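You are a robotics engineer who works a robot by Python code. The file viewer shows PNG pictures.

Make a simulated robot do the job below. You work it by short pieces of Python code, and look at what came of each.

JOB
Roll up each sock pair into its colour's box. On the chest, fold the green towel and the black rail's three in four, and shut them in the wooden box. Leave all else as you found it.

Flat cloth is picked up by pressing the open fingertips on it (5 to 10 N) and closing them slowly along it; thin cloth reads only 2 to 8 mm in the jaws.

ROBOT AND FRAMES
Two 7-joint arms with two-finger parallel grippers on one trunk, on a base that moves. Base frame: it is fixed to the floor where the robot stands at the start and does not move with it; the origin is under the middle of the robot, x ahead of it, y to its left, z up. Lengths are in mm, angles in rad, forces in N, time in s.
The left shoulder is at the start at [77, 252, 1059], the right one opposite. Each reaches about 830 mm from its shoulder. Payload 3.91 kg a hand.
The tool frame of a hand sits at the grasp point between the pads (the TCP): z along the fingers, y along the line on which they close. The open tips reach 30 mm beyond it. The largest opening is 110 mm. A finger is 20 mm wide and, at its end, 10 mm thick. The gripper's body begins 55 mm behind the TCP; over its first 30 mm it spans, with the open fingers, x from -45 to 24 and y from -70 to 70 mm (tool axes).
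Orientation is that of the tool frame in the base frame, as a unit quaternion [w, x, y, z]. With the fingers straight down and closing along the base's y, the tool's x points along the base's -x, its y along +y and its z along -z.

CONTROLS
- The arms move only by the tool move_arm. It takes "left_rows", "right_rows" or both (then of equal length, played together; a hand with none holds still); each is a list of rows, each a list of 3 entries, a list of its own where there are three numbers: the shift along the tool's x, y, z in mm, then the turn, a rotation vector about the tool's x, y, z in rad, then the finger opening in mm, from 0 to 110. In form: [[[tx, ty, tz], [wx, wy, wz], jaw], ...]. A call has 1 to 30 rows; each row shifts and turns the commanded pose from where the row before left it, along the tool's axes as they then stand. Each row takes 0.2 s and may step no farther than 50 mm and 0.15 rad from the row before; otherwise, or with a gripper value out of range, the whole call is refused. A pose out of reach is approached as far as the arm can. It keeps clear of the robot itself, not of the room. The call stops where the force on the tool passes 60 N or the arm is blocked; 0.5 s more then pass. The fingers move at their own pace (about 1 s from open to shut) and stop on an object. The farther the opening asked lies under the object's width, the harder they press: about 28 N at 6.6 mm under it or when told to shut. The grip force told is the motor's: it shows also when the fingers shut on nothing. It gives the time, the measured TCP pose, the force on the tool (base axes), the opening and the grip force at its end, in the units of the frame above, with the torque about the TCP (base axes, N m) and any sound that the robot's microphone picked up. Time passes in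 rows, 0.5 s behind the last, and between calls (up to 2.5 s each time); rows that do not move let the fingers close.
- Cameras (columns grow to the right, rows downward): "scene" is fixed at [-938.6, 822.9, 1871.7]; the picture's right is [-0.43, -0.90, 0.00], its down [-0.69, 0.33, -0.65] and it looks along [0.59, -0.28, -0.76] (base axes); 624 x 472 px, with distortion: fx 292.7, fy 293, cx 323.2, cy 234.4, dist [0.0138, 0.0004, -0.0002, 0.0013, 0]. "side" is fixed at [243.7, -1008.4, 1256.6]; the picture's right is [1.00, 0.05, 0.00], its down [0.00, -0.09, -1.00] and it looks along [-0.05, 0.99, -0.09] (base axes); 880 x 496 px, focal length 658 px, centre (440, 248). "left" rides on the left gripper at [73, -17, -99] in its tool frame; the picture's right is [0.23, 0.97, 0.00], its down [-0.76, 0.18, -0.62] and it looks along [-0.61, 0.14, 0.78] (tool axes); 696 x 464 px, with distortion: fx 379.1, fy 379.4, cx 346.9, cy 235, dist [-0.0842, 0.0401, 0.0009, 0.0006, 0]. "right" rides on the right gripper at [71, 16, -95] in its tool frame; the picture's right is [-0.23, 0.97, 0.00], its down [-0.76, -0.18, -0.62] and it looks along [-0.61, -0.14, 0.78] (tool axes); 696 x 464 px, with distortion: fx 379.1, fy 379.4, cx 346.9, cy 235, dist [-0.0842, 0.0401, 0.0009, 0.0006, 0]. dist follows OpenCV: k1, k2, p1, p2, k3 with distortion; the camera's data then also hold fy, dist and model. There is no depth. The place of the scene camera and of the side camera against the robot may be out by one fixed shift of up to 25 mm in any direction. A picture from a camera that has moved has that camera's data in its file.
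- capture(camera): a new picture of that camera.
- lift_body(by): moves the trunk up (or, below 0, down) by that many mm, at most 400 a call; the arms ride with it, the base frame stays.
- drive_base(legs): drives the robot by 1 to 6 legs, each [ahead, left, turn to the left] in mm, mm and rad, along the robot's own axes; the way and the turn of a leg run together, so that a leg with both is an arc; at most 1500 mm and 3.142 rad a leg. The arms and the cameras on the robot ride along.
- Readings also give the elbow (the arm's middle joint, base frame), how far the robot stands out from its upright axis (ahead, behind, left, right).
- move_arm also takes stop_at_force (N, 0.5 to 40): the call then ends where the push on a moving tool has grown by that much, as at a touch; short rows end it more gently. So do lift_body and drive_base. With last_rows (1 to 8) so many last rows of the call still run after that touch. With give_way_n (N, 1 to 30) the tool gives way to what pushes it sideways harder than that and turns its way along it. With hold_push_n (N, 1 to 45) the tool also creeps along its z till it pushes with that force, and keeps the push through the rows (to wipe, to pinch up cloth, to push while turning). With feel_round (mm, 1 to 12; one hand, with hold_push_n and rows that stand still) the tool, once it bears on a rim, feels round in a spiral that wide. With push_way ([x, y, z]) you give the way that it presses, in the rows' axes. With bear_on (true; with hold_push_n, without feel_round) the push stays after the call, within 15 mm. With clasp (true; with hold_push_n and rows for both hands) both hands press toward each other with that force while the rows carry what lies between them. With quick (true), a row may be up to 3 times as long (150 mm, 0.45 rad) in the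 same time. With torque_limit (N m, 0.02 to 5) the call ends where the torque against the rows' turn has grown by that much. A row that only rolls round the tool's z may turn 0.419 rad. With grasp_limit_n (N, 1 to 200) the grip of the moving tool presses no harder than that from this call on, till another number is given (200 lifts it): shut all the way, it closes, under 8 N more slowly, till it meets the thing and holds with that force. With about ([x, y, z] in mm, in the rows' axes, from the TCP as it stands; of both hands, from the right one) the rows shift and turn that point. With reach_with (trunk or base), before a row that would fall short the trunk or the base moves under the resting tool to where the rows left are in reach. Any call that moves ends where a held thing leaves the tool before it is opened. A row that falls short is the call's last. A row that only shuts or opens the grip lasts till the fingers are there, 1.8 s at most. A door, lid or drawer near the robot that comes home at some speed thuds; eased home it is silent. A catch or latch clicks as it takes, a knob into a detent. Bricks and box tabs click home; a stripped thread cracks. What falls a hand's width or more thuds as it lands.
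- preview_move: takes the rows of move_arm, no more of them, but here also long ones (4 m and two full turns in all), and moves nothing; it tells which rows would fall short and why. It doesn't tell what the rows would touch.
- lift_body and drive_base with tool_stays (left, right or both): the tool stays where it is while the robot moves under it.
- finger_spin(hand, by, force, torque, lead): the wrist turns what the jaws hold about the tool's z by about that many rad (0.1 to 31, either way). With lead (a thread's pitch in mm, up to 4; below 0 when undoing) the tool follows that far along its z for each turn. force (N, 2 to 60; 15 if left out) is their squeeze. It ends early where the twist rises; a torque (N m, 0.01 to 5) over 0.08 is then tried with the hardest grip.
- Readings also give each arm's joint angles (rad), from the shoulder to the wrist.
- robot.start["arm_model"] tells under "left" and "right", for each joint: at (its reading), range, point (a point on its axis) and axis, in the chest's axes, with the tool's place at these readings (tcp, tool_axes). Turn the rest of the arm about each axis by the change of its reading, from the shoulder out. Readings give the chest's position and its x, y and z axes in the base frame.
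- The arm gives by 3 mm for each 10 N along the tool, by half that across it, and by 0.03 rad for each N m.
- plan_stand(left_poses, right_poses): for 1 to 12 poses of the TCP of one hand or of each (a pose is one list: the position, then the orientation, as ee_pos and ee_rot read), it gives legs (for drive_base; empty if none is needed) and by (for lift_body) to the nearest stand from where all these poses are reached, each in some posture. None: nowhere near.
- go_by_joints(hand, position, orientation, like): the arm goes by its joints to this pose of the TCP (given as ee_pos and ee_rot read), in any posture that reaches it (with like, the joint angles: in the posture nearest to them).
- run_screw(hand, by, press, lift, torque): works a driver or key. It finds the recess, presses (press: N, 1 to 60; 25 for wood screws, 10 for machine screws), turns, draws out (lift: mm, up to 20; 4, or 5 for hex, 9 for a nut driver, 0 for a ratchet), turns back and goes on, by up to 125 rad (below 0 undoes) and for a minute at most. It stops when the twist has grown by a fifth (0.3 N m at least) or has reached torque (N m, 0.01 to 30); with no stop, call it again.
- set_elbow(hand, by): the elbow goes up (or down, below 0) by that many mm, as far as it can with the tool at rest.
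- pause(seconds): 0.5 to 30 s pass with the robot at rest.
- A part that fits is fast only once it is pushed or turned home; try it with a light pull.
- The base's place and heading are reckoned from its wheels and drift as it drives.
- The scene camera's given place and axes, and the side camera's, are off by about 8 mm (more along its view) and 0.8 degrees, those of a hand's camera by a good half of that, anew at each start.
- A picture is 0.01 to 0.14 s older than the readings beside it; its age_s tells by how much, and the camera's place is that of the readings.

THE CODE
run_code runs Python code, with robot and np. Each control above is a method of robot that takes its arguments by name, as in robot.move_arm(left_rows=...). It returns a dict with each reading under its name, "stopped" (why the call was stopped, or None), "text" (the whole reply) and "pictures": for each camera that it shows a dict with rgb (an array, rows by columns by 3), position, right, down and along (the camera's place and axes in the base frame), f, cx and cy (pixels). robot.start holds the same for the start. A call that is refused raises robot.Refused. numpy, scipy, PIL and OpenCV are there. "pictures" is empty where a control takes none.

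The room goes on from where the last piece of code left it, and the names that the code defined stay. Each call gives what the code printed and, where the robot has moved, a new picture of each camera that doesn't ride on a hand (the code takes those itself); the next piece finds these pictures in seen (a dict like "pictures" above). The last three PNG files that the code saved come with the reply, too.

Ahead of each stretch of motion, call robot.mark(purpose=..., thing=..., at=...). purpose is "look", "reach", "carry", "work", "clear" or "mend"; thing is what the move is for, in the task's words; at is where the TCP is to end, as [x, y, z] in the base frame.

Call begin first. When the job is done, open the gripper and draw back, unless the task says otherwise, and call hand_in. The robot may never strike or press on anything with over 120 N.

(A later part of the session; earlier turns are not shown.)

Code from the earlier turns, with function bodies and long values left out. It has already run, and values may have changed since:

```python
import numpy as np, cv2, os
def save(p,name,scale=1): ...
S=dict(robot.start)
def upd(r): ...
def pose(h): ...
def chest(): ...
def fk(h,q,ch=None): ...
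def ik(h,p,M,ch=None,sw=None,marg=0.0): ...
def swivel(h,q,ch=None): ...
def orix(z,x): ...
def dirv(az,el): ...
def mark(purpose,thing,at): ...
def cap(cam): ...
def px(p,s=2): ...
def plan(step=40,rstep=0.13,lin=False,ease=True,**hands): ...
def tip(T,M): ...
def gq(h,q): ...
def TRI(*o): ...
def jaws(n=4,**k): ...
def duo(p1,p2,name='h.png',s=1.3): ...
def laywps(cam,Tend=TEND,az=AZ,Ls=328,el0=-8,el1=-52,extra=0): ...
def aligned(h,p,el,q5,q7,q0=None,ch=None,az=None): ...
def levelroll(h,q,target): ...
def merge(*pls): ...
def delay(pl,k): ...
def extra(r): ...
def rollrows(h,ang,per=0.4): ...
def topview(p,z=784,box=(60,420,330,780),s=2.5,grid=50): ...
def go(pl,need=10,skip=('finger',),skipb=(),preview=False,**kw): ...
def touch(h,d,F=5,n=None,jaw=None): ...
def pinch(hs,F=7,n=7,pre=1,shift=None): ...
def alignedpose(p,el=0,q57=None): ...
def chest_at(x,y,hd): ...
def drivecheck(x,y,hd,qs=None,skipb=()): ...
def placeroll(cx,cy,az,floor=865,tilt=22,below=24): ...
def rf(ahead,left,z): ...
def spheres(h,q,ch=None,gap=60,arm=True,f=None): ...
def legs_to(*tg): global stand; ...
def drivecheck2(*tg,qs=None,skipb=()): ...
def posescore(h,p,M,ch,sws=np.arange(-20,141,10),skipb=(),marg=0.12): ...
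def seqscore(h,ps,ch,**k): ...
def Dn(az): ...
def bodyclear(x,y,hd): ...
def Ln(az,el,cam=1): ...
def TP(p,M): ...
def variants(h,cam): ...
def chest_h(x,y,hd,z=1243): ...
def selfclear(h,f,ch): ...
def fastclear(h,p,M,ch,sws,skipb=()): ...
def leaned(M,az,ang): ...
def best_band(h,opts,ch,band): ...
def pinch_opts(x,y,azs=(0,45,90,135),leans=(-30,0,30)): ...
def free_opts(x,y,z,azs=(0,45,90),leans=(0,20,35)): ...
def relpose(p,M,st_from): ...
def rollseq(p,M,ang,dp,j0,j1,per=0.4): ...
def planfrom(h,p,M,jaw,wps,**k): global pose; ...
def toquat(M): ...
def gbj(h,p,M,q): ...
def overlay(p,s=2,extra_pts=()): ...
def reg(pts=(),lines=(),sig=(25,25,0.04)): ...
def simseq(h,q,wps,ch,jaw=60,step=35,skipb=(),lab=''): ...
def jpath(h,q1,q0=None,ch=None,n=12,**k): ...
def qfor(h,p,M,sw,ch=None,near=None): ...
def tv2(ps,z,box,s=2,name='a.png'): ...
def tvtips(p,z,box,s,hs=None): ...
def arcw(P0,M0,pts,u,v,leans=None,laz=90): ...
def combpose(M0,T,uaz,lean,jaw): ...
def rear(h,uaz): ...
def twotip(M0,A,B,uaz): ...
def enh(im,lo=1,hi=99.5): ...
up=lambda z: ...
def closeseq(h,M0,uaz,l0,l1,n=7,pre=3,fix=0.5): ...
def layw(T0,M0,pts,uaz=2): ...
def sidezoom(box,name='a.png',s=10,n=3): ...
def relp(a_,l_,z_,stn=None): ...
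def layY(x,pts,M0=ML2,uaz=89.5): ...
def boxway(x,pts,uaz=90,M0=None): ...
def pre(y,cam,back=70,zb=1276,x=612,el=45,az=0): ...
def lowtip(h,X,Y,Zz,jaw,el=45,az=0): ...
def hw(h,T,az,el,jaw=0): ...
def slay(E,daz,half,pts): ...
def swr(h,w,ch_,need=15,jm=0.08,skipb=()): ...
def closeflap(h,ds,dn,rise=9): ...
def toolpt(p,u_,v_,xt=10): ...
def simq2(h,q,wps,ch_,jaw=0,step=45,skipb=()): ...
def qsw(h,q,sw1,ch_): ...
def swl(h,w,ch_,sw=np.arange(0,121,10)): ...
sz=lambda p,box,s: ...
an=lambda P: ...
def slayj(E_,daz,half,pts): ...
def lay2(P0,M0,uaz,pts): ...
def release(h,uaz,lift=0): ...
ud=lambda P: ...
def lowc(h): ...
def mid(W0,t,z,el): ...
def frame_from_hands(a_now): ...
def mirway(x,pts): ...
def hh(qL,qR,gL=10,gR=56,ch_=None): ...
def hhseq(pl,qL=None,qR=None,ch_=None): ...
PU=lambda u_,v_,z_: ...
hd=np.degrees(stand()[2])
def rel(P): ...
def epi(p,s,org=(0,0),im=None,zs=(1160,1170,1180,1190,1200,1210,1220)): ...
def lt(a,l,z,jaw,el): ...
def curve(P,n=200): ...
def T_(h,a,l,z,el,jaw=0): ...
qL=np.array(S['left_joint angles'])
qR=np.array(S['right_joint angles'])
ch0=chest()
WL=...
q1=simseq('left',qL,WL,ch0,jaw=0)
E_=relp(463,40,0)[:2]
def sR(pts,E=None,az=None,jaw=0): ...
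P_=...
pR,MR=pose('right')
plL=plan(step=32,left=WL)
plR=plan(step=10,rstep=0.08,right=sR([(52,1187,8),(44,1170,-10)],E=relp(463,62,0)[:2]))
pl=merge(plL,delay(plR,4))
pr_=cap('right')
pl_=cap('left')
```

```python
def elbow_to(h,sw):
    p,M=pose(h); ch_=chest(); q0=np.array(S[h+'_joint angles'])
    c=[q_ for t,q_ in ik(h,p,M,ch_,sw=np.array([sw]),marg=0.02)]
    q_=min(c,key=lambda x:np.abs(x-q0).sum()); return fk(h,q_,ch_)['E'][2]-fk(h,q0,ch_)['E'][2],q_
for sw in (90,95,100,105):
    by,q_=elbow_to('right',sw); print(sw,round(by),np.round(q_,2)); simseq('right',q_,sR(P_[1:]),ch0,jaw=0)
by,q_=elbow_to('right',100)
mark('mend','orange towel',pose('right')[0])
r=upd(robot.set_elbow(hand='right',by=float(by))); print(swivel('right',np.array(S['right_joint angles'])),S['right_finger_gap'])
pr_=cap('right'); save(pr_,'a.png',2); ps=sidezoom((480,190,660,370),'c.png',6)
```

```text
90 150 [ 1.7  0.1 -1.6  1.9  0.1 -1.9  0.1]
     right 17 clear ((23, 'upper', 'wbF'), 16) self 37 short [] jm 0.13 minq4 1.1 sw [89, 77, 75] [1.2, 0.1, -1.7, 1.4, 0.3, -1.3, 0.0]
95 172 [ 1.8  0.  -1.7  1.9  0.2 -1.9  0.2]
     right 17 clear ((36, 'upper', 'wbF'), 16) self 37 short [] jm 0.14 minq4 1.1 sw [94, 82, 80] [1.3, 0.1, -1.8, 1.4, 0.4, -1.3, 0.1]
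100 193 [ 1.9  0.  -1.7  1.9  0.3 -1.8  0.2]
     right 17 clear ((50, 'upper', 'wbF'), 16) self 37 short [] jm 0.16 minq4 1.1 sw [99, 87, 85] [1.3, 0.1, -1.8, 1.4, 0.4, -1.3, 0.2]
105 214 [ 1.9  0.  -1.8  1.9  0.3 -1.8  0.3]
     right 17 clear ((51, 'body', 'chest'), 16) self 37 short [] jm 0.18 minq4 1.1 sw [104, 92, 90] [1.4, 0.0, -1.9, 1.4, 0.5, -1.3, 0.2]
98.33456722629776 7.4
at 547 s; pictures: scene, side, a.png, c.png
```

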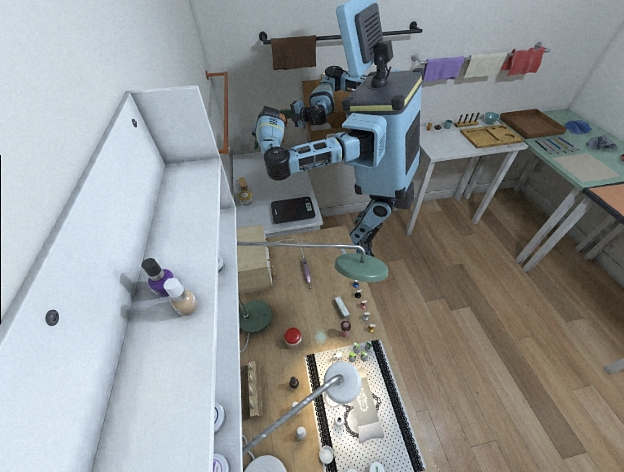

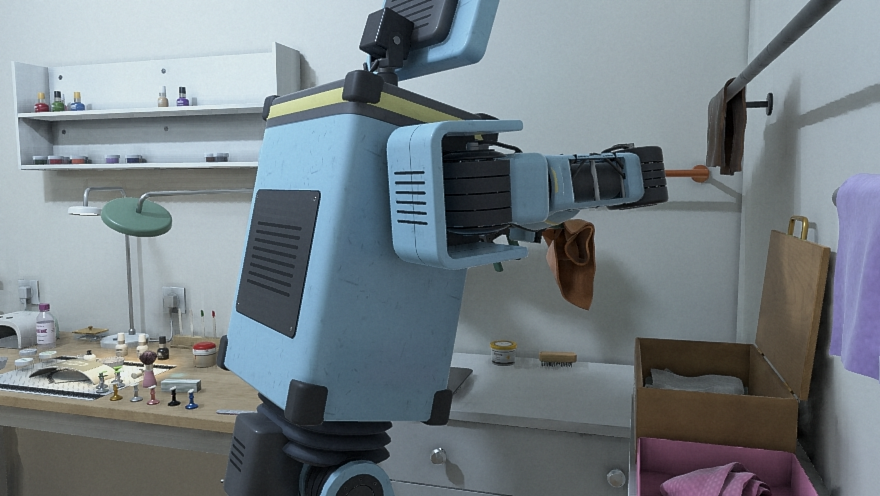

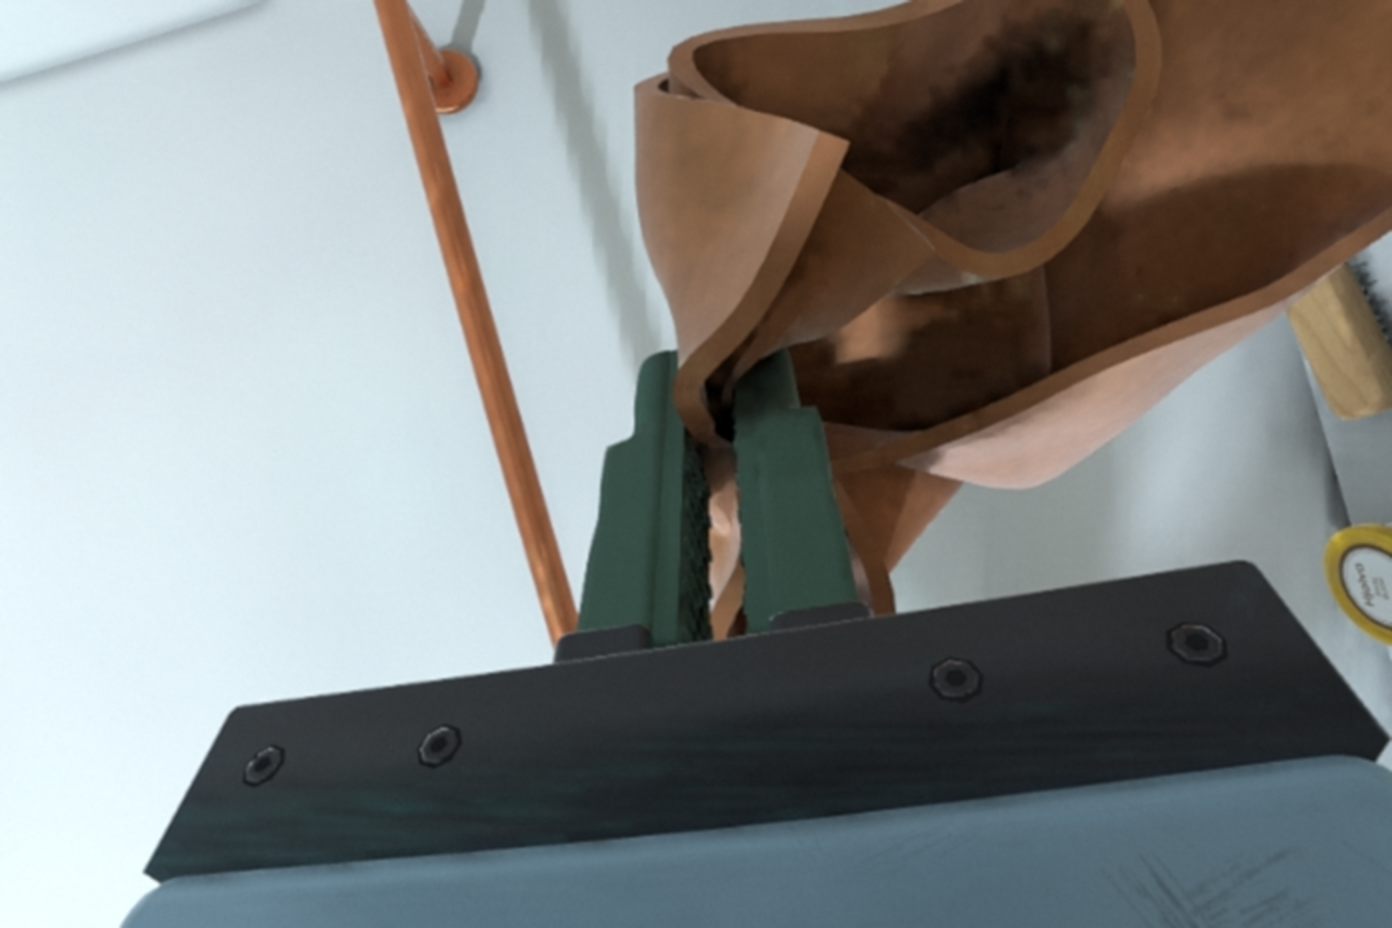

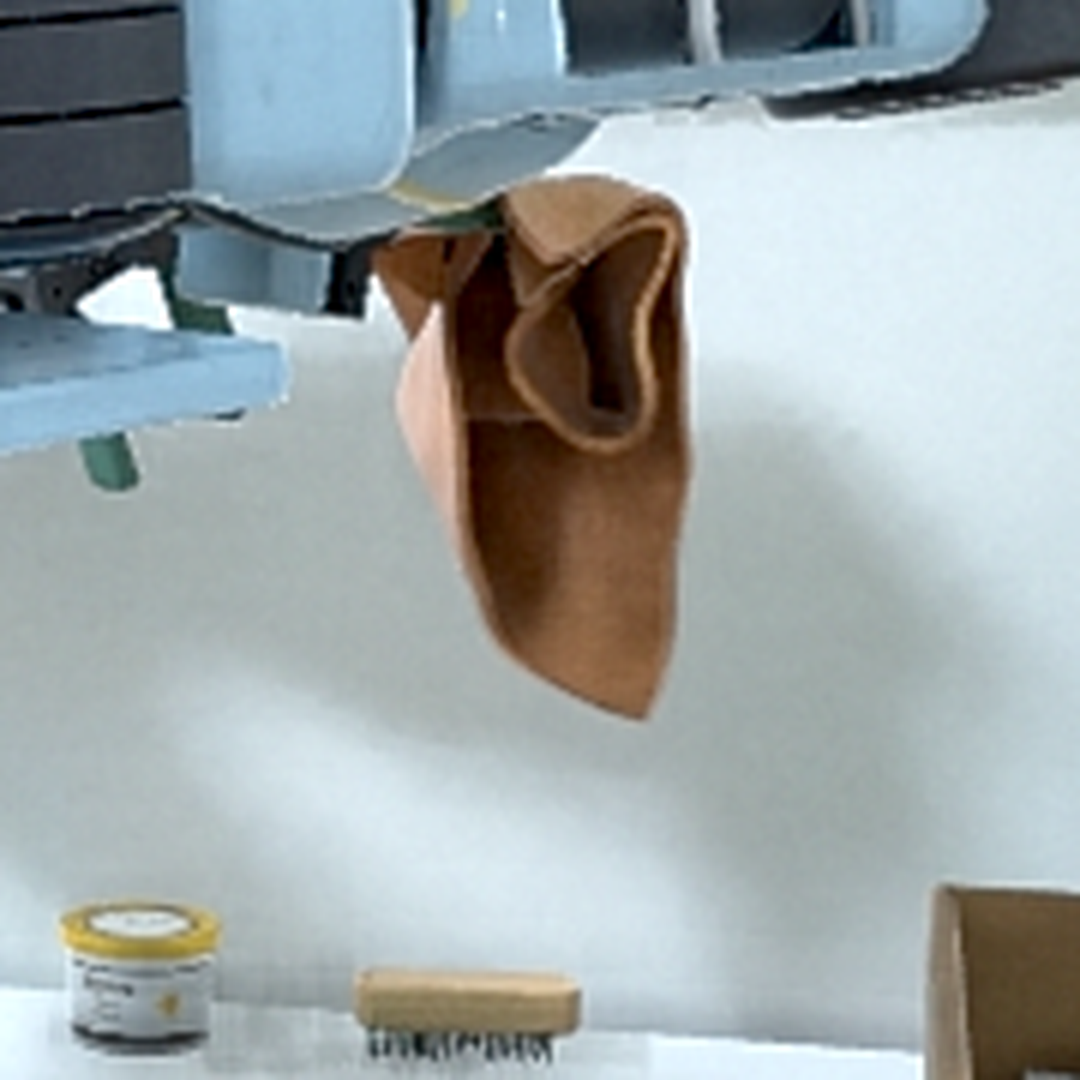

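```python
r_=px(pr_,2); s_=sz(ps,(480,190),6)
print('Rtip',rel(pose('right')[0]+30*pose('right')[1][:,2]))
edge_s=curve([(645,718),(560,680),(500,640),(470,560),(460,450),(450,350),(452,290),(490,230)])
for u in [(1390,218),(1280,285),(1150,340),(1050,385),(950,425),(900,450),(840,468)]:
    best=min((TRI(r_(*u),s_(*o))[1].max(),i) for i,o in enumerate(edge_s)); print(u,np.round(best[0],1),np.round(edge_s[best[1]]),np.round(rel(TRI(r_(*u),s_(*edge_s[best[1]]))[0])))
for nm,o in dict(bulge=(r_(1030,487),s_(397,395)),A=(r_(845,148),s_(545,268)),B=(r_(938,248),s_(527,305)),tubebot=(r_(1160,40),s_(605,450))).items():
    P,e=TRI(*o); print(nm,np.round(rel(P)),np.round(e,1))
qL=np.array(S['left_joint angles']); ch0=chest()
def LS(a,l,z,daz,el,jaw):
    M=orix(dirv(hd+daz,el),dirv(hd+daz,el+90)); return (tip(relp(a,l,z),M),M,jaw)
for daz in (-50,-70,-90):
    for el in (-15,-30):
        print(daz,el); q1=simseq('left',qL,[LS(495,185,1085,daz,el,60)],ch0,jaw=50); q2=simseq('left',q1,[LS(495,100,1085,daz,el,60)],ch0,jaw=60); print('       hh',hh(q1,np.array(S['right_joint angles']),60,8),hh(q2,np.array(S['right_joint angles']),60,8))
```

```text
Rtip [ 508.2   62.  1170. ]
(1390, 218) 0.0 [455. 407.] [ 439.   21. 1102.]
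(1280, 285) 0.0 [460. 448.] [ 469.   48. 1083.]
(1150, 340) 0.0 [453. 380.] [ 466.   48. 1107.]
(1050, 385) 0.0 [450. 344.] [ 474.   58. 1118.]
(950, 425) 0.0 [450. 305.] [ 488.   73. 1130.]
(900, 450) 0.1 [451. 293.] [ 519.  101. 1130.]
(840, 468) 0.0 [461. 263.] [ 561.  138. 1137.]
bulge [ 529.  139. 1089.] [0.3 0.3]
A [ 469.    9. 1148.] [0.9 0.9]
B [ 485.   33. 1132.] [0.5 0.5]
tubebot [ 507.   18. 1082.] [1. 1.]
-50 -15
     left 20 clear ((116, 'fore', 'orail'), 0) self 143 short [] jm 0.22 minq4 1.96 sw [84, 91, 99] [1.7, 1.3, -1.8, 2.1, 0.1, -0.0, -1.9]
     left 4 clear ((148, 'fore', 'orail'), 0) self 156 short [] jm 0.34 minq4 2.14 sw [98, 95, 94] [1.6, 1.1, -1.7, 2.2, 0.1, -0.3, -1.9]
       hh (84, 'finger', 'body') (16, 'body', 'body')
-50 -30
     left 19 clear ((113, 'cam', 'orail'), 6) self 143 short [] jm 0.0 minq4 1.96 sw [84, 89, 101] [2.1, 1.2, -2.0, 2.1, 1.4, -0.3, -3.0]
     left 4 clear ((127, 'upper', 'orail'), 3) self 151 short [] jm 0.16 minq4 2.14 sw [101, 98, 97] [1.9, 1.0, -1.8, 2.2, 0.9, -0.4, -2.4]
       hh (83, 'finger', 'body') (6, 'body', 'body')
-70 -15
     left 22 clear ((89, 'fore', 'orail'), 21) self 144 short [] jm 0.2 minq4 1.85 sw [84, 92, 115] [2.2, 1.1, -2.4, 1.8, 0.4, 0.5, -2.1]
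     left 4 clear ((94, 'fore', 'orail'), 0) self 148 short [] jm 0.23 minq4 1.87 sw [114, 112, 111] [2.0, 1.0, -2.2, 1.9, 0.5, 0.3, -2.2]
       hh (91, 'finger', 'body') (44, 'finger', 'body')
-70 -30
     left 22 clear ((76, 'wrist', 'orail'), 21) self 144 short [17, 18] jm 0.01 minq4 1.88 sw [84, 90, 120] [2.4, 1.0, -2.5, 1.9, 0.0, 0.5, -1.6]
     left 4 clear ((85, 'wrist', 'orail'), 0) self 135 short [] jm 0.07 minq4 1.9 sw [120, 121, 121] [2.3, 0.8, -2.4, 1.9, 0.1, 0.3, -1.6]
       hh (89, 'finger', 'body') (37, 'body', 'body')
-90 -15
     left 24 clear ((43, 'fore', 'orail'), 23) self 137 short [] jm 0.0 minq4 1.52 sw [84, 96, 129] [2.2, 0.8, -2.5, 1.5, 0.4, 1.1, -2.1]
     left 4 clear ((48, 'fore', 'orail'), 0) self 124 short [] jm 0.06 minq4 1.54 sw [128, 127, 127] [2.1, 0.7, -2.4, 1.6, 0.5, 0.9, -2.2]
       hh (101, 'finger', 'body') (51, 'finger', 'body')
-90 -30
     left 24 clear ((31, 'wrist', 'orail'), 23) self 137 short [15, 16, 17, 18, 19] jm 0.01 minq4 1.59 sw [84, 91, 126] [2.3, 0.8, -2.5, 1.6, 0.1, 0.9, -1.8]
     left 4 clear ((38, 'wrist', 'orail'), 0) self 120 short [] jm 0.07 minq4 1.61 sw [126, 126, 126] [2.3, 0.7, -2.4, 1.7, 0.2, 0.7, -1.8]
       hh (99, 'finger', 'body') (50, 'finger', 'body')
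at 547 s; pictures: none, as the robot has not moved
```

```python
def LS(a,l,z,daz,el,jaw):
    M=orix(dirv(hd+daz,el),dirv(hd+daz,el-90)); return (tip(relp(a,l,z),M),M,jaw)
for daz in (-50,-65,-80):
    for el in (-10,-25,-40):
        print(daz,el); q1=simseq('left',qL,[LS(490,200,1075,daz,el,60)],ch0,jaw=50); q2=simseq('left',q1,[LS(505,105,1075,daz,el,60)],ch0,jaw=60); print('       hh',hh(q1,np.array(S['right_joint angles']),60,8),hh(q2,np.array(S['right_joint angles']),60,8))
```

```text
-50 -10
     left 13 clear ((108, 'wrist', 'orail'), 4) self 145 short [] jm 0.41 minq4 1.94 sw [83, 84, 86] [0.9, 1.3, -0.9, 2.1, 2.1, -0.1, -0.9]
     left 4 clear ((135, 'upper', 'orail'), 3) self 153 short [] jm 0.39 minq4 2.11 sw [89, 102, 103] [1.8, 1.0, -2.0, 2.1, 2.3, 0.3, -0.9]
       hh (97, 'finger', 'body') (19, 'body', 'body')
-50 -25
     left 11 clear ((110, 'fore', 'orail'), 1) self 145 short [] jm 0.38 minq4 1.94 sw [83, 82, 87] [1.2, 1.3, -1.2, 2.1, 1.5, -0.4, -0.1]
     left 4 clear ((150, 'fore', 'orail'), 0) self 150 short [] jm 0.37 minq4 2.13 sw [85, 79, 77] [1.2, 1.0, -1.1, 2.1, 1.0, -0.6, 0.4]
       hh (96, 'finger', 'body') (10, 'body', 'body')
-50 -40
     left 10 clear ((110, 'fore', 'orail'), 1) self 144 short [] jm 0.41 minq4 1.94 sw [83, 81, 82] [1.4, 1.2, -1.2, 2.1, 1.4, -0.8, 0.0]
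     left 4 clear ((132, 'fore', 'orail'), 0) self 143 short [] jm 0.41 minq4 2.08 sw [81, 78, 77] [1.4, 0.9, -1.2, 2.1, 1.2, -0.9, 0.3]
       hh (86, 'body', 'body') (-2, 'body', 'body')
-65 -10
     left 12 clear ((83, 'wrist', 'orail'), 5) self 145 short [] jm 0.33 minq4 1.89 sw [83, 82, 81] [0.9, 1.2, -0.9, 1.9, 2.5, -0.5, -1.4]
     left 4 clear ((140, 'wrist', 'orail'), 0) self 152 short [] jm 0.38 minq4 1.9 sw [80, 79, 80] [1.1, 1.0, -1.1, 1.9, 2.3, -0.3, -1.1]
       hh (102, 'finger', 'body') (46, 'body', 'body')
-65 -25
     left 10 clear ((82, 'wrist', 'orail'), 5) self 145 short [] jm 0.57 minq4 1.93 sw [83, 81, 83] [1.2, 1.2, -1.1, 1.9, 2.1, -0.6, -0.8]
     left 4 clear ((106, 'wrist', 'orail'), 0) self 151 short [] jm 0.55 minq4 1.95 sw [82, 81, 80] [1.3, 1.0, -1.2, 2.0, 1.7, -0.5, -0.4]
       hh (101, 'finger', 'body') (34, 'body', 'body')
-65 -40
     left 9 clear ((81, 'wrist', 'orail'), 7) self 144 short [] jm 0.56 minq4 1.93 sw [83, 80, 81] [1.4, 1.1, -1.1, 1.9, 1.8, -0.9, -0.5]
     left 4 clear ((91, 'wrist', 'orail'), 0) self 143 short [] jm 0.56 minq4 1.94 sw [80, 78, 78] [1.5, 0.9, -1.2, 1.9, 1.6, -0.9, -0.2]
       hh (100, 'finger', 'body') (17, 'body', 'body')
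-80 -10
     left 12 clear ((55, 'wrist', 'orail'), 6) self 145 short [] jm 0.28 minq4 1.65 sw [83, 80, 77] [1.0, 1.1, -0.9, 1.7, 2.6, -0.9, -1.5]
     left 4 clear ((110, 'wrist', 'orail'), 0) self 141 short [] jm 0.31 minq4 1.67 sw [76, 74, 73] [1.1, 0.9, -1.0, 1.7, 2.4, -0.7, -1.3]
       hh (110, 'finger', 'body') (64, 'finger', 'body')
-80 -25
     left 10 clear ((50, 'wrist', 'orail'), 6) self 145 short [] jm 0.56 minq4 1.72 sw [82, 79, 78] [1.2, 1.1, -1.0, 1.7, 2.3, -1.0, -1.2]
     left 4 clear ((69, 'wrist', 'orail'), 0) self 142 short [] jm 0.6 minq4 1.73 sw [78, 76, 76] [1.3, 0.9, -1.1, 1.7, 2.1, -0.8, -0.9]
       hh (108, 'finger', 'body') (57, 'body', 'body')
-80 -40
     left 9 clear ((44, 'wrist', 'orail'), 8) self 144 short [] jm 0.56 minq4 1.76 sw [83, 79, 78] [1.4, 1.1, -1.1, 1.8, 2.0, -1.1, -0.9]
     left 4 clear ((52, 'wrist', 'orail'), 0) self 137 short [] jm 0.75 minq4 1.76 sw [77, 76, 76] [1.5, 0.8, -1.2, 1.8, 1.9, -1.0, -0.7]
       hh (107, 'finger', 'body') (38, 'body', 'body')
at 547 s; pictures: none, as the robot has not moved
```

```python
W=[LS(495,215,1060,-72,-22,60)]
mark('mend','orange towel',LS(505,105,1070,-72,-22,60)[0])
r=go(plan(step=30,left=W))
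pl_=cap('left'); pr_=cap('right'); save(pl_,'a.png',2); ps=sidezoom((480,190,660,370),'c.png',6)
```

```text
left 11 rows, clear ((64, 'wrist', 'orail'), 6) short [] sw 82
   >> ["left joints allow a turn about the tool's z of: [1.92, -4.538]", 'stops so far: 2']
at 552 s; pictures: scene, side, a.png, c.png
```

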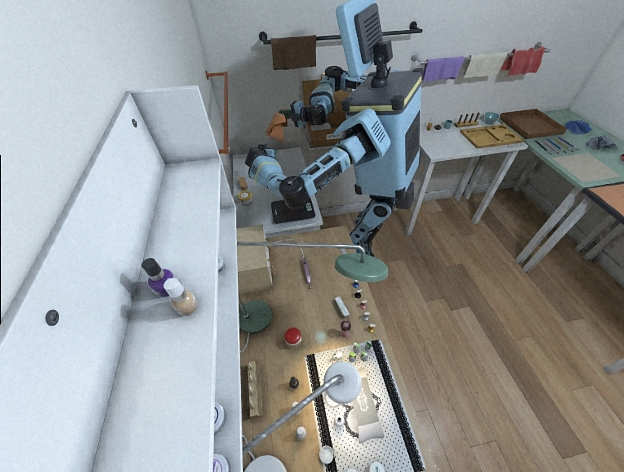

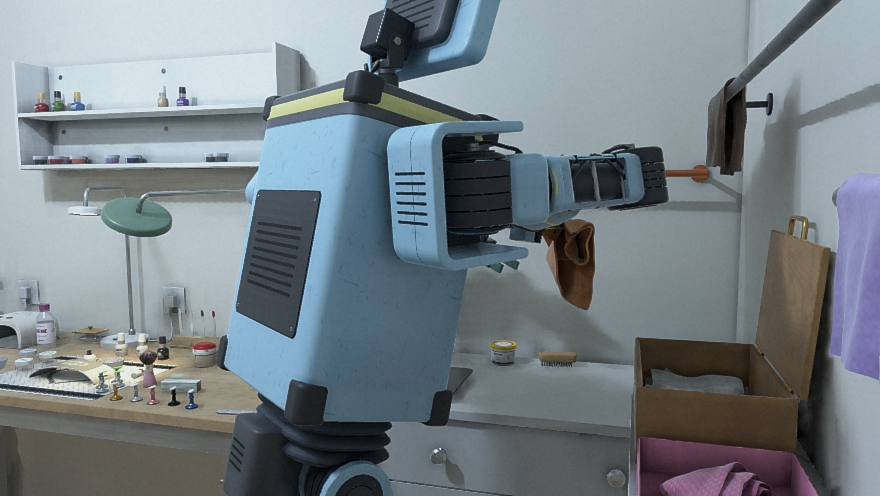

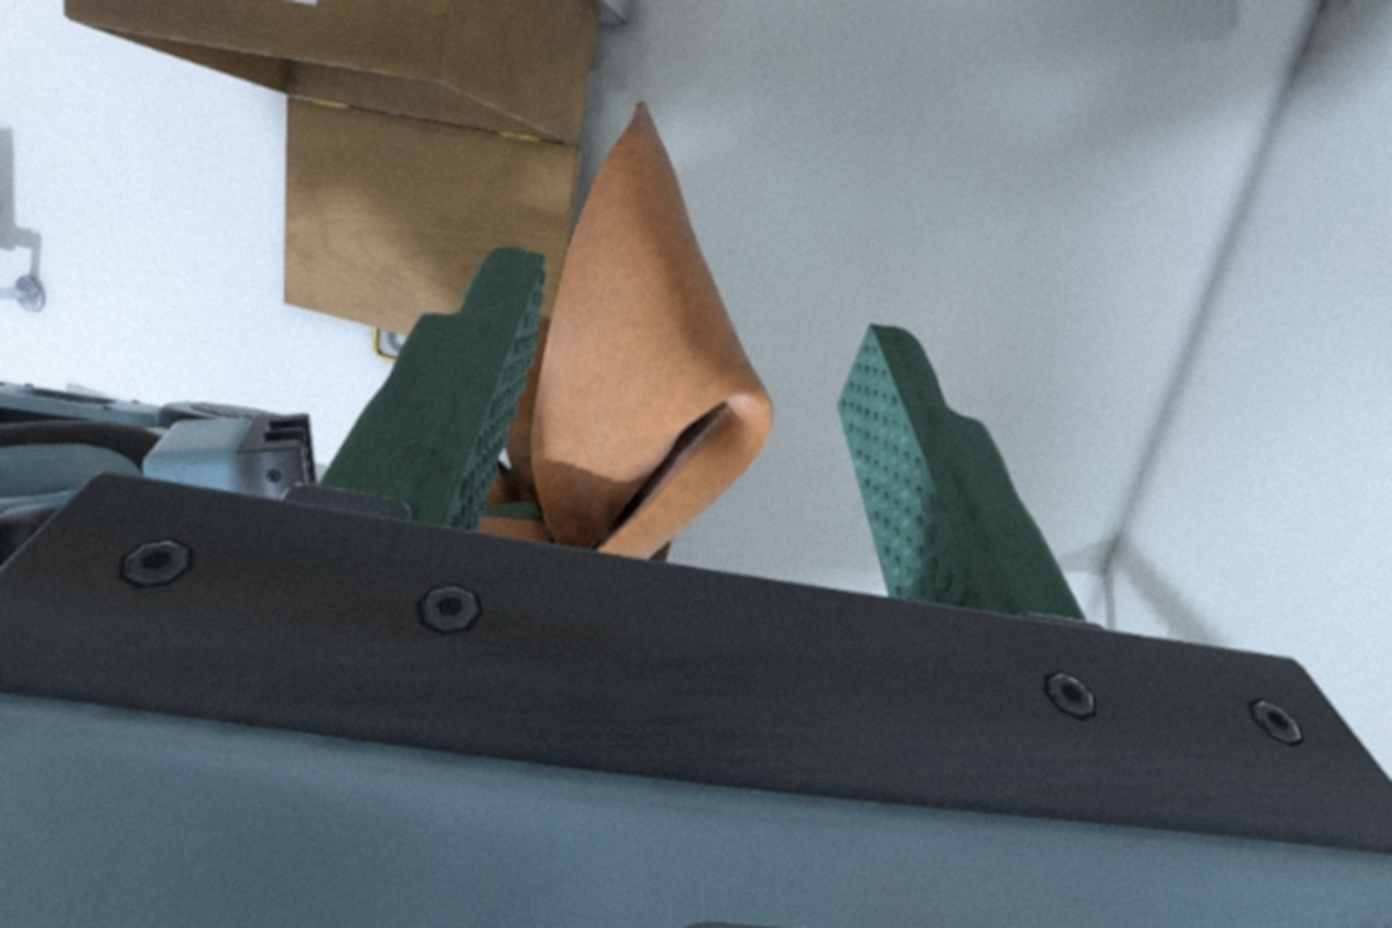

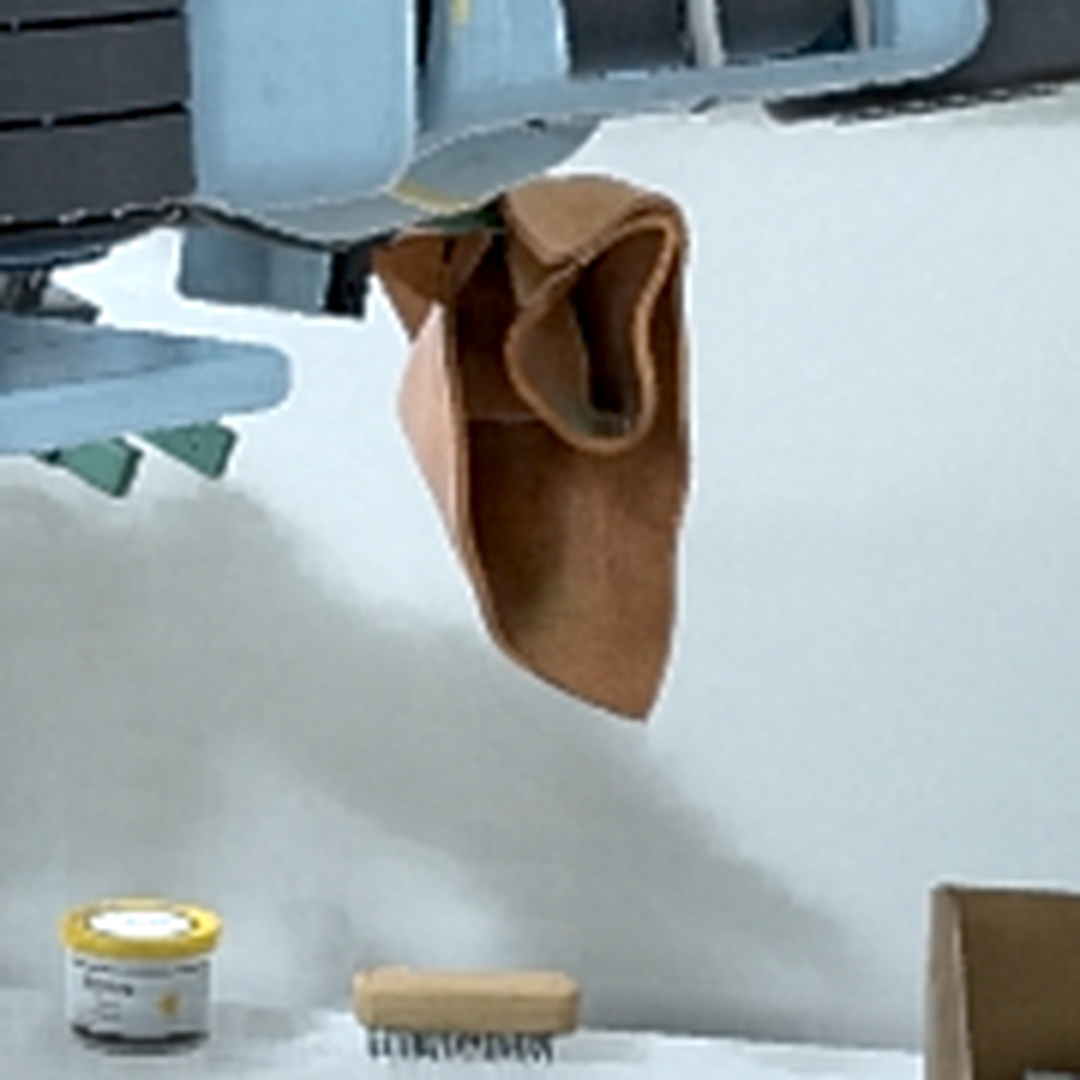

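```python
l_=px(pl_,2); s_=sz(ps,(480,190),6); r_=px(pr_,2)
for nm,o in dict(D=(l_(641,102),s_(645,718)),apex=(l_(750,400),r_(1030,487))).items():
    P,e=TRI(*o); print(nm,np.round(rel(P)),np.round(e,1))
for u in [(605,160),(575,230),(548,330),(535,460)]:
    best=min((TRI(l_(*u),s_(*o))[1].max(),i) for i,o in enumerate(edge_s)); print(u,np.round(best[0],1),np.round(edge_s[best[1]]),np.round(rel(TRI(l_(*u),s_(*edge_s[best[1]]))[0])))
qL=np.array(S['left_joint angles']); qR=np.array(S['right_joint angles']); ch0=chest()
WR=[T_('right',470,45,1090,-28),T_('right',440,35,1005,-42)]
WR2=[T_('right',480,40,970,-46),T_('right',540,50,925,-50),T_('right',590,58,893,-52)]
WR3=[T_('right',560,58,880,-53),T_('right',525,58,850,-54),T_('right',500,58,820,-53),T_('right',492,58,805,-52)]
q1=simseq('right',qR,WR,ch0,jaw=0); q2=simseq('right',q1,WR2,ch0,jaw=0); q3=simseq('right',q2,WR3,ch0,jaw=0)
for w in (LS(520,250,930,-80,-55,60),LS(530,240,920,-70,-55,60),LS(540,240,930,-60,-55,60)):
    ql=simseq('left',qL,[w],ch0,jaw=60); print('     ',[hh(ql,q_,60,8) for q_ in (q1,q2,q3)])
```

```text
D [536.  21. 987.] [2.5 2.5]
apex [ 543.  153. 1083.] [0.7 0.7]
(605, 160) 0.1 [480. 602.] [ 510.   77. 1021.]
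(575, 230) 0.2 [467. 536.] [ 503.   77. 1046.]
(548, 330) 0.0 [459. 436.] [ 499.   78. 1082.]
(535, 460) 0.2 [450. 305.] [ 500.   84. 1128.]
     right 6 clear ((74, 'upper', 'brown'), 0) self 43 short [] jm 0.15 minq4 1.95 sw [96, 88, 85] [1.6, 0.1, -1.7, 2.0, 0.5, -1.8, 0.2]
     right 7 clear ((97, 'fore', 'wbL'), 6) self 37 short [] jm 0.27 minq4 1.21 sw [85, 85, 85] [1.5, -0.0, -1.7, 1.2, 0.6, -1.2, -0.1]
     right 5 clear ((48, 'upper', 'wbF'), 4) self 39 short [] jm 0.4 minq4 1.28 sw [84, 83, 82] [1.3, 0.0, -1.8, 1.4, 0.4, -1.3, 0.1]
     left 6 clear ((88, 'wrist', 'orail'), 0) self 147 short [] jm 0.59 minq4 1.5 sw [82, 83, 84] [1.3, 1.0, -1.3, 1.5, 1.8, -1.1, -1.0]
      [(198, 'body', 'body'), (135, 'finger', 'body'), (137, 'finger', 'body')]
     left 6 clear ((91, 'wrist', 'orail'), 0) self 147 short [] jm 0.6 minq4 1.56 sw [82, 85, 86] [1.3, 1.0, -1.3, 1.6, 1.7, -1.0, -0.8]
      [(185, 'body', 'body'), (120, 'finger', 'body'), (121, 'finger', 'body')]
     left 6 clear ((91, 'wrist', 'orail'), 0) self 149 short [] jm 0.61 minq4 1.63 sw [82, 86, 87] [1.4, 1.0, -1.4, 1.6, 1.6, -0.9, -0.5]
      [(176, 'body', 'body'), (115, 'finger', 'body'), (118, 'finger', 'body')]
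at 552 s; pictures: none, as the robot has not moved
```

```python
WR=[hw('right',relp(472,52,1090),hd+4,-28),hw('right',relp(440,48,1010),hd+8,-42)]
wl=LS(520,255,935,-78,-52,60)
pl=merge(plan(step=30,right=WR),plan(step=25,left=[wl])); print(hhseq(pl))
mark('work','orange towel',WR[-1][0])
r=go(pl); print(S['right_finger_gap'])
pl_=cap('left'); pr_=cap('right'); save(pl_,'a.png',2); save(pr_,'b.png',1.5); ps=sidezoom((470,240,650,420),'c.png',6)
```

```text
((157, 'finger', 'body'), 0)
right 7 rows, clear ((73, 'upper', 'brown'), 1) short [] sw 87
left 7 rows, clear ((89, 'wrist', 'orail'), 0) short [] sw 84
   >> ["left joints allow a turn about the tool's z of: [1.92, -4.189]", "right joints allow a turn about the tool's z of: [3.491, -2.967]", 'stops so far: 2']
7.4
at 554 s; pictures: scene, side, a.png, b.png, c.png
```

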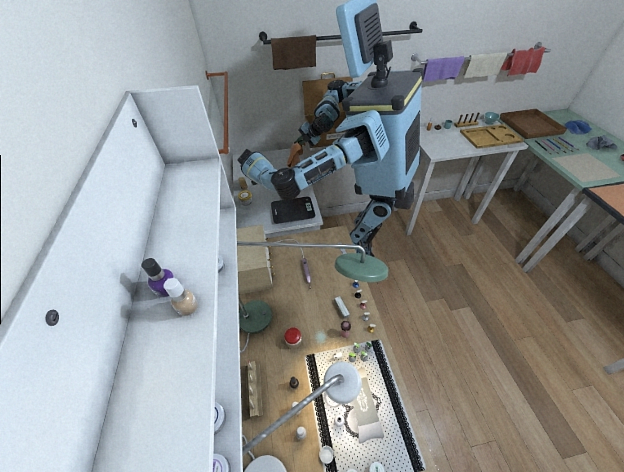

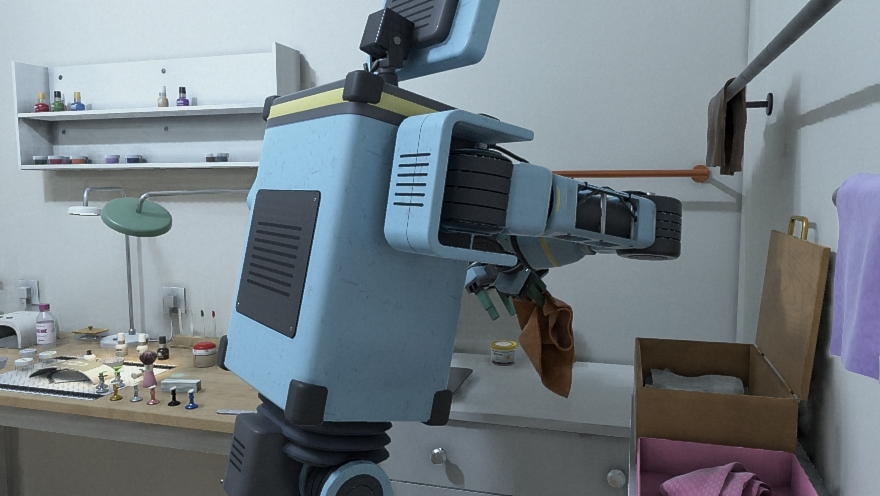

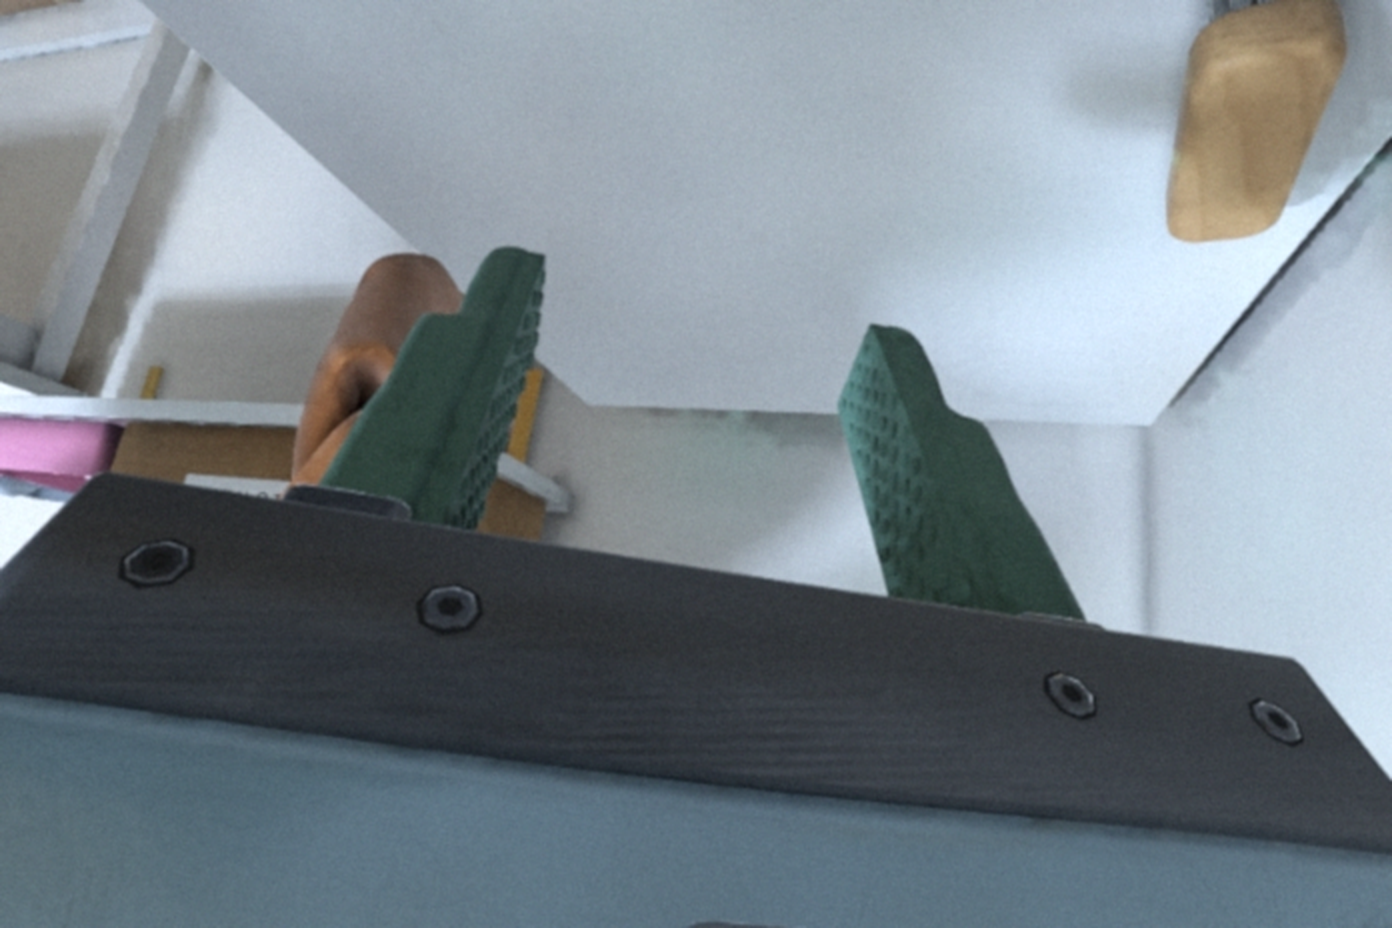

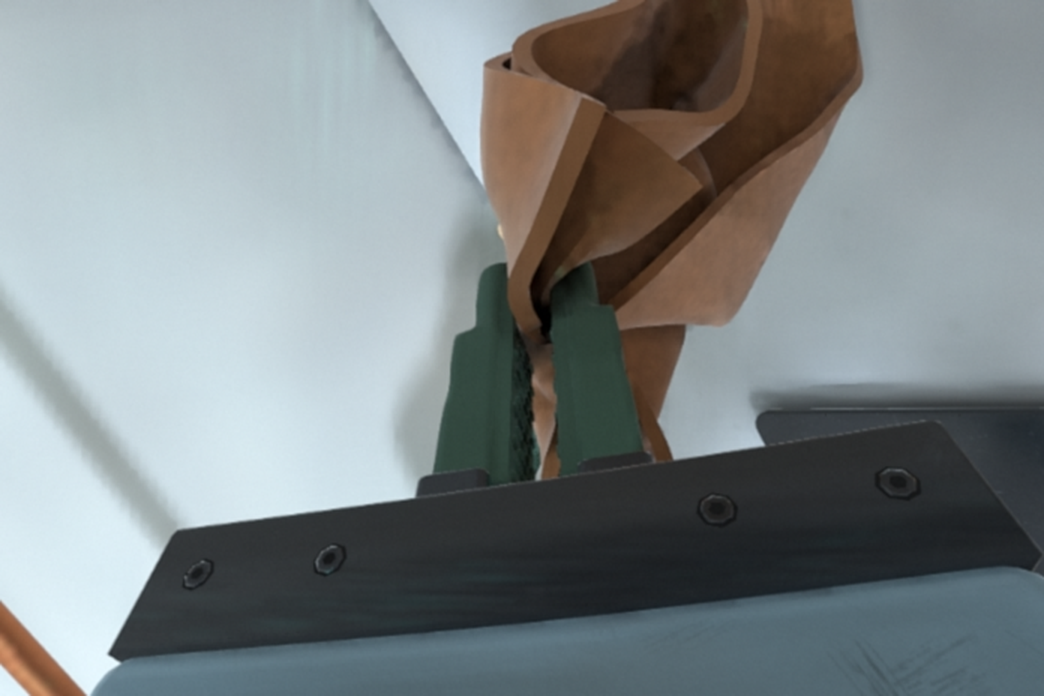

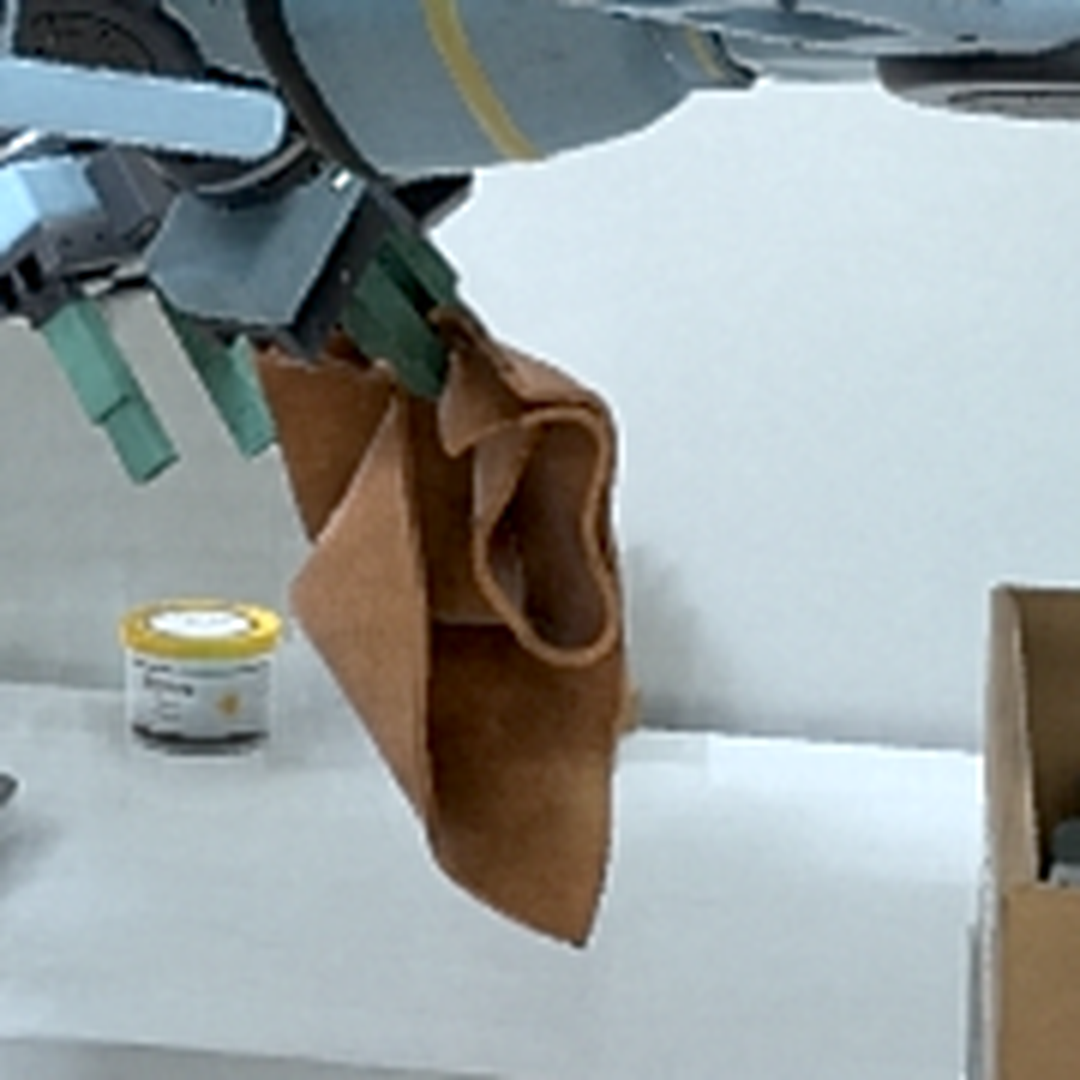

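```python
WR2=[hw('right',relp(485,50,975),hd+8,-45),hw('right',relp(545,55,937),hd+8,-48),hw('right',relp(595,58,900),hd+8,-50)]
pl=plan(step=20,right=WR2); print(hhseq(pl))
mark('work','orange towel',WR2[-1][0])
r=go(pl); print(S['right_finger_gap'])
pl_=cap('left'); pr_=cap('right'); save(pl_,'a.png',2); save(pr_,'b.png',1.5); ps=sidezoom((500,290,650,420),'c.png',7)
```

```text
((158, 'finger', 'body'), 10)
right 11 rows, clear ((92, 'fore', 'wbF'), 10) short [] sw 88
   >> ["right joints allow a turn about the tool's z of: [3.84, -3.316]", 'stops so far: 2']
7.4
at 557 s; pictures: scene, side, a.png, b.png, c.png
```

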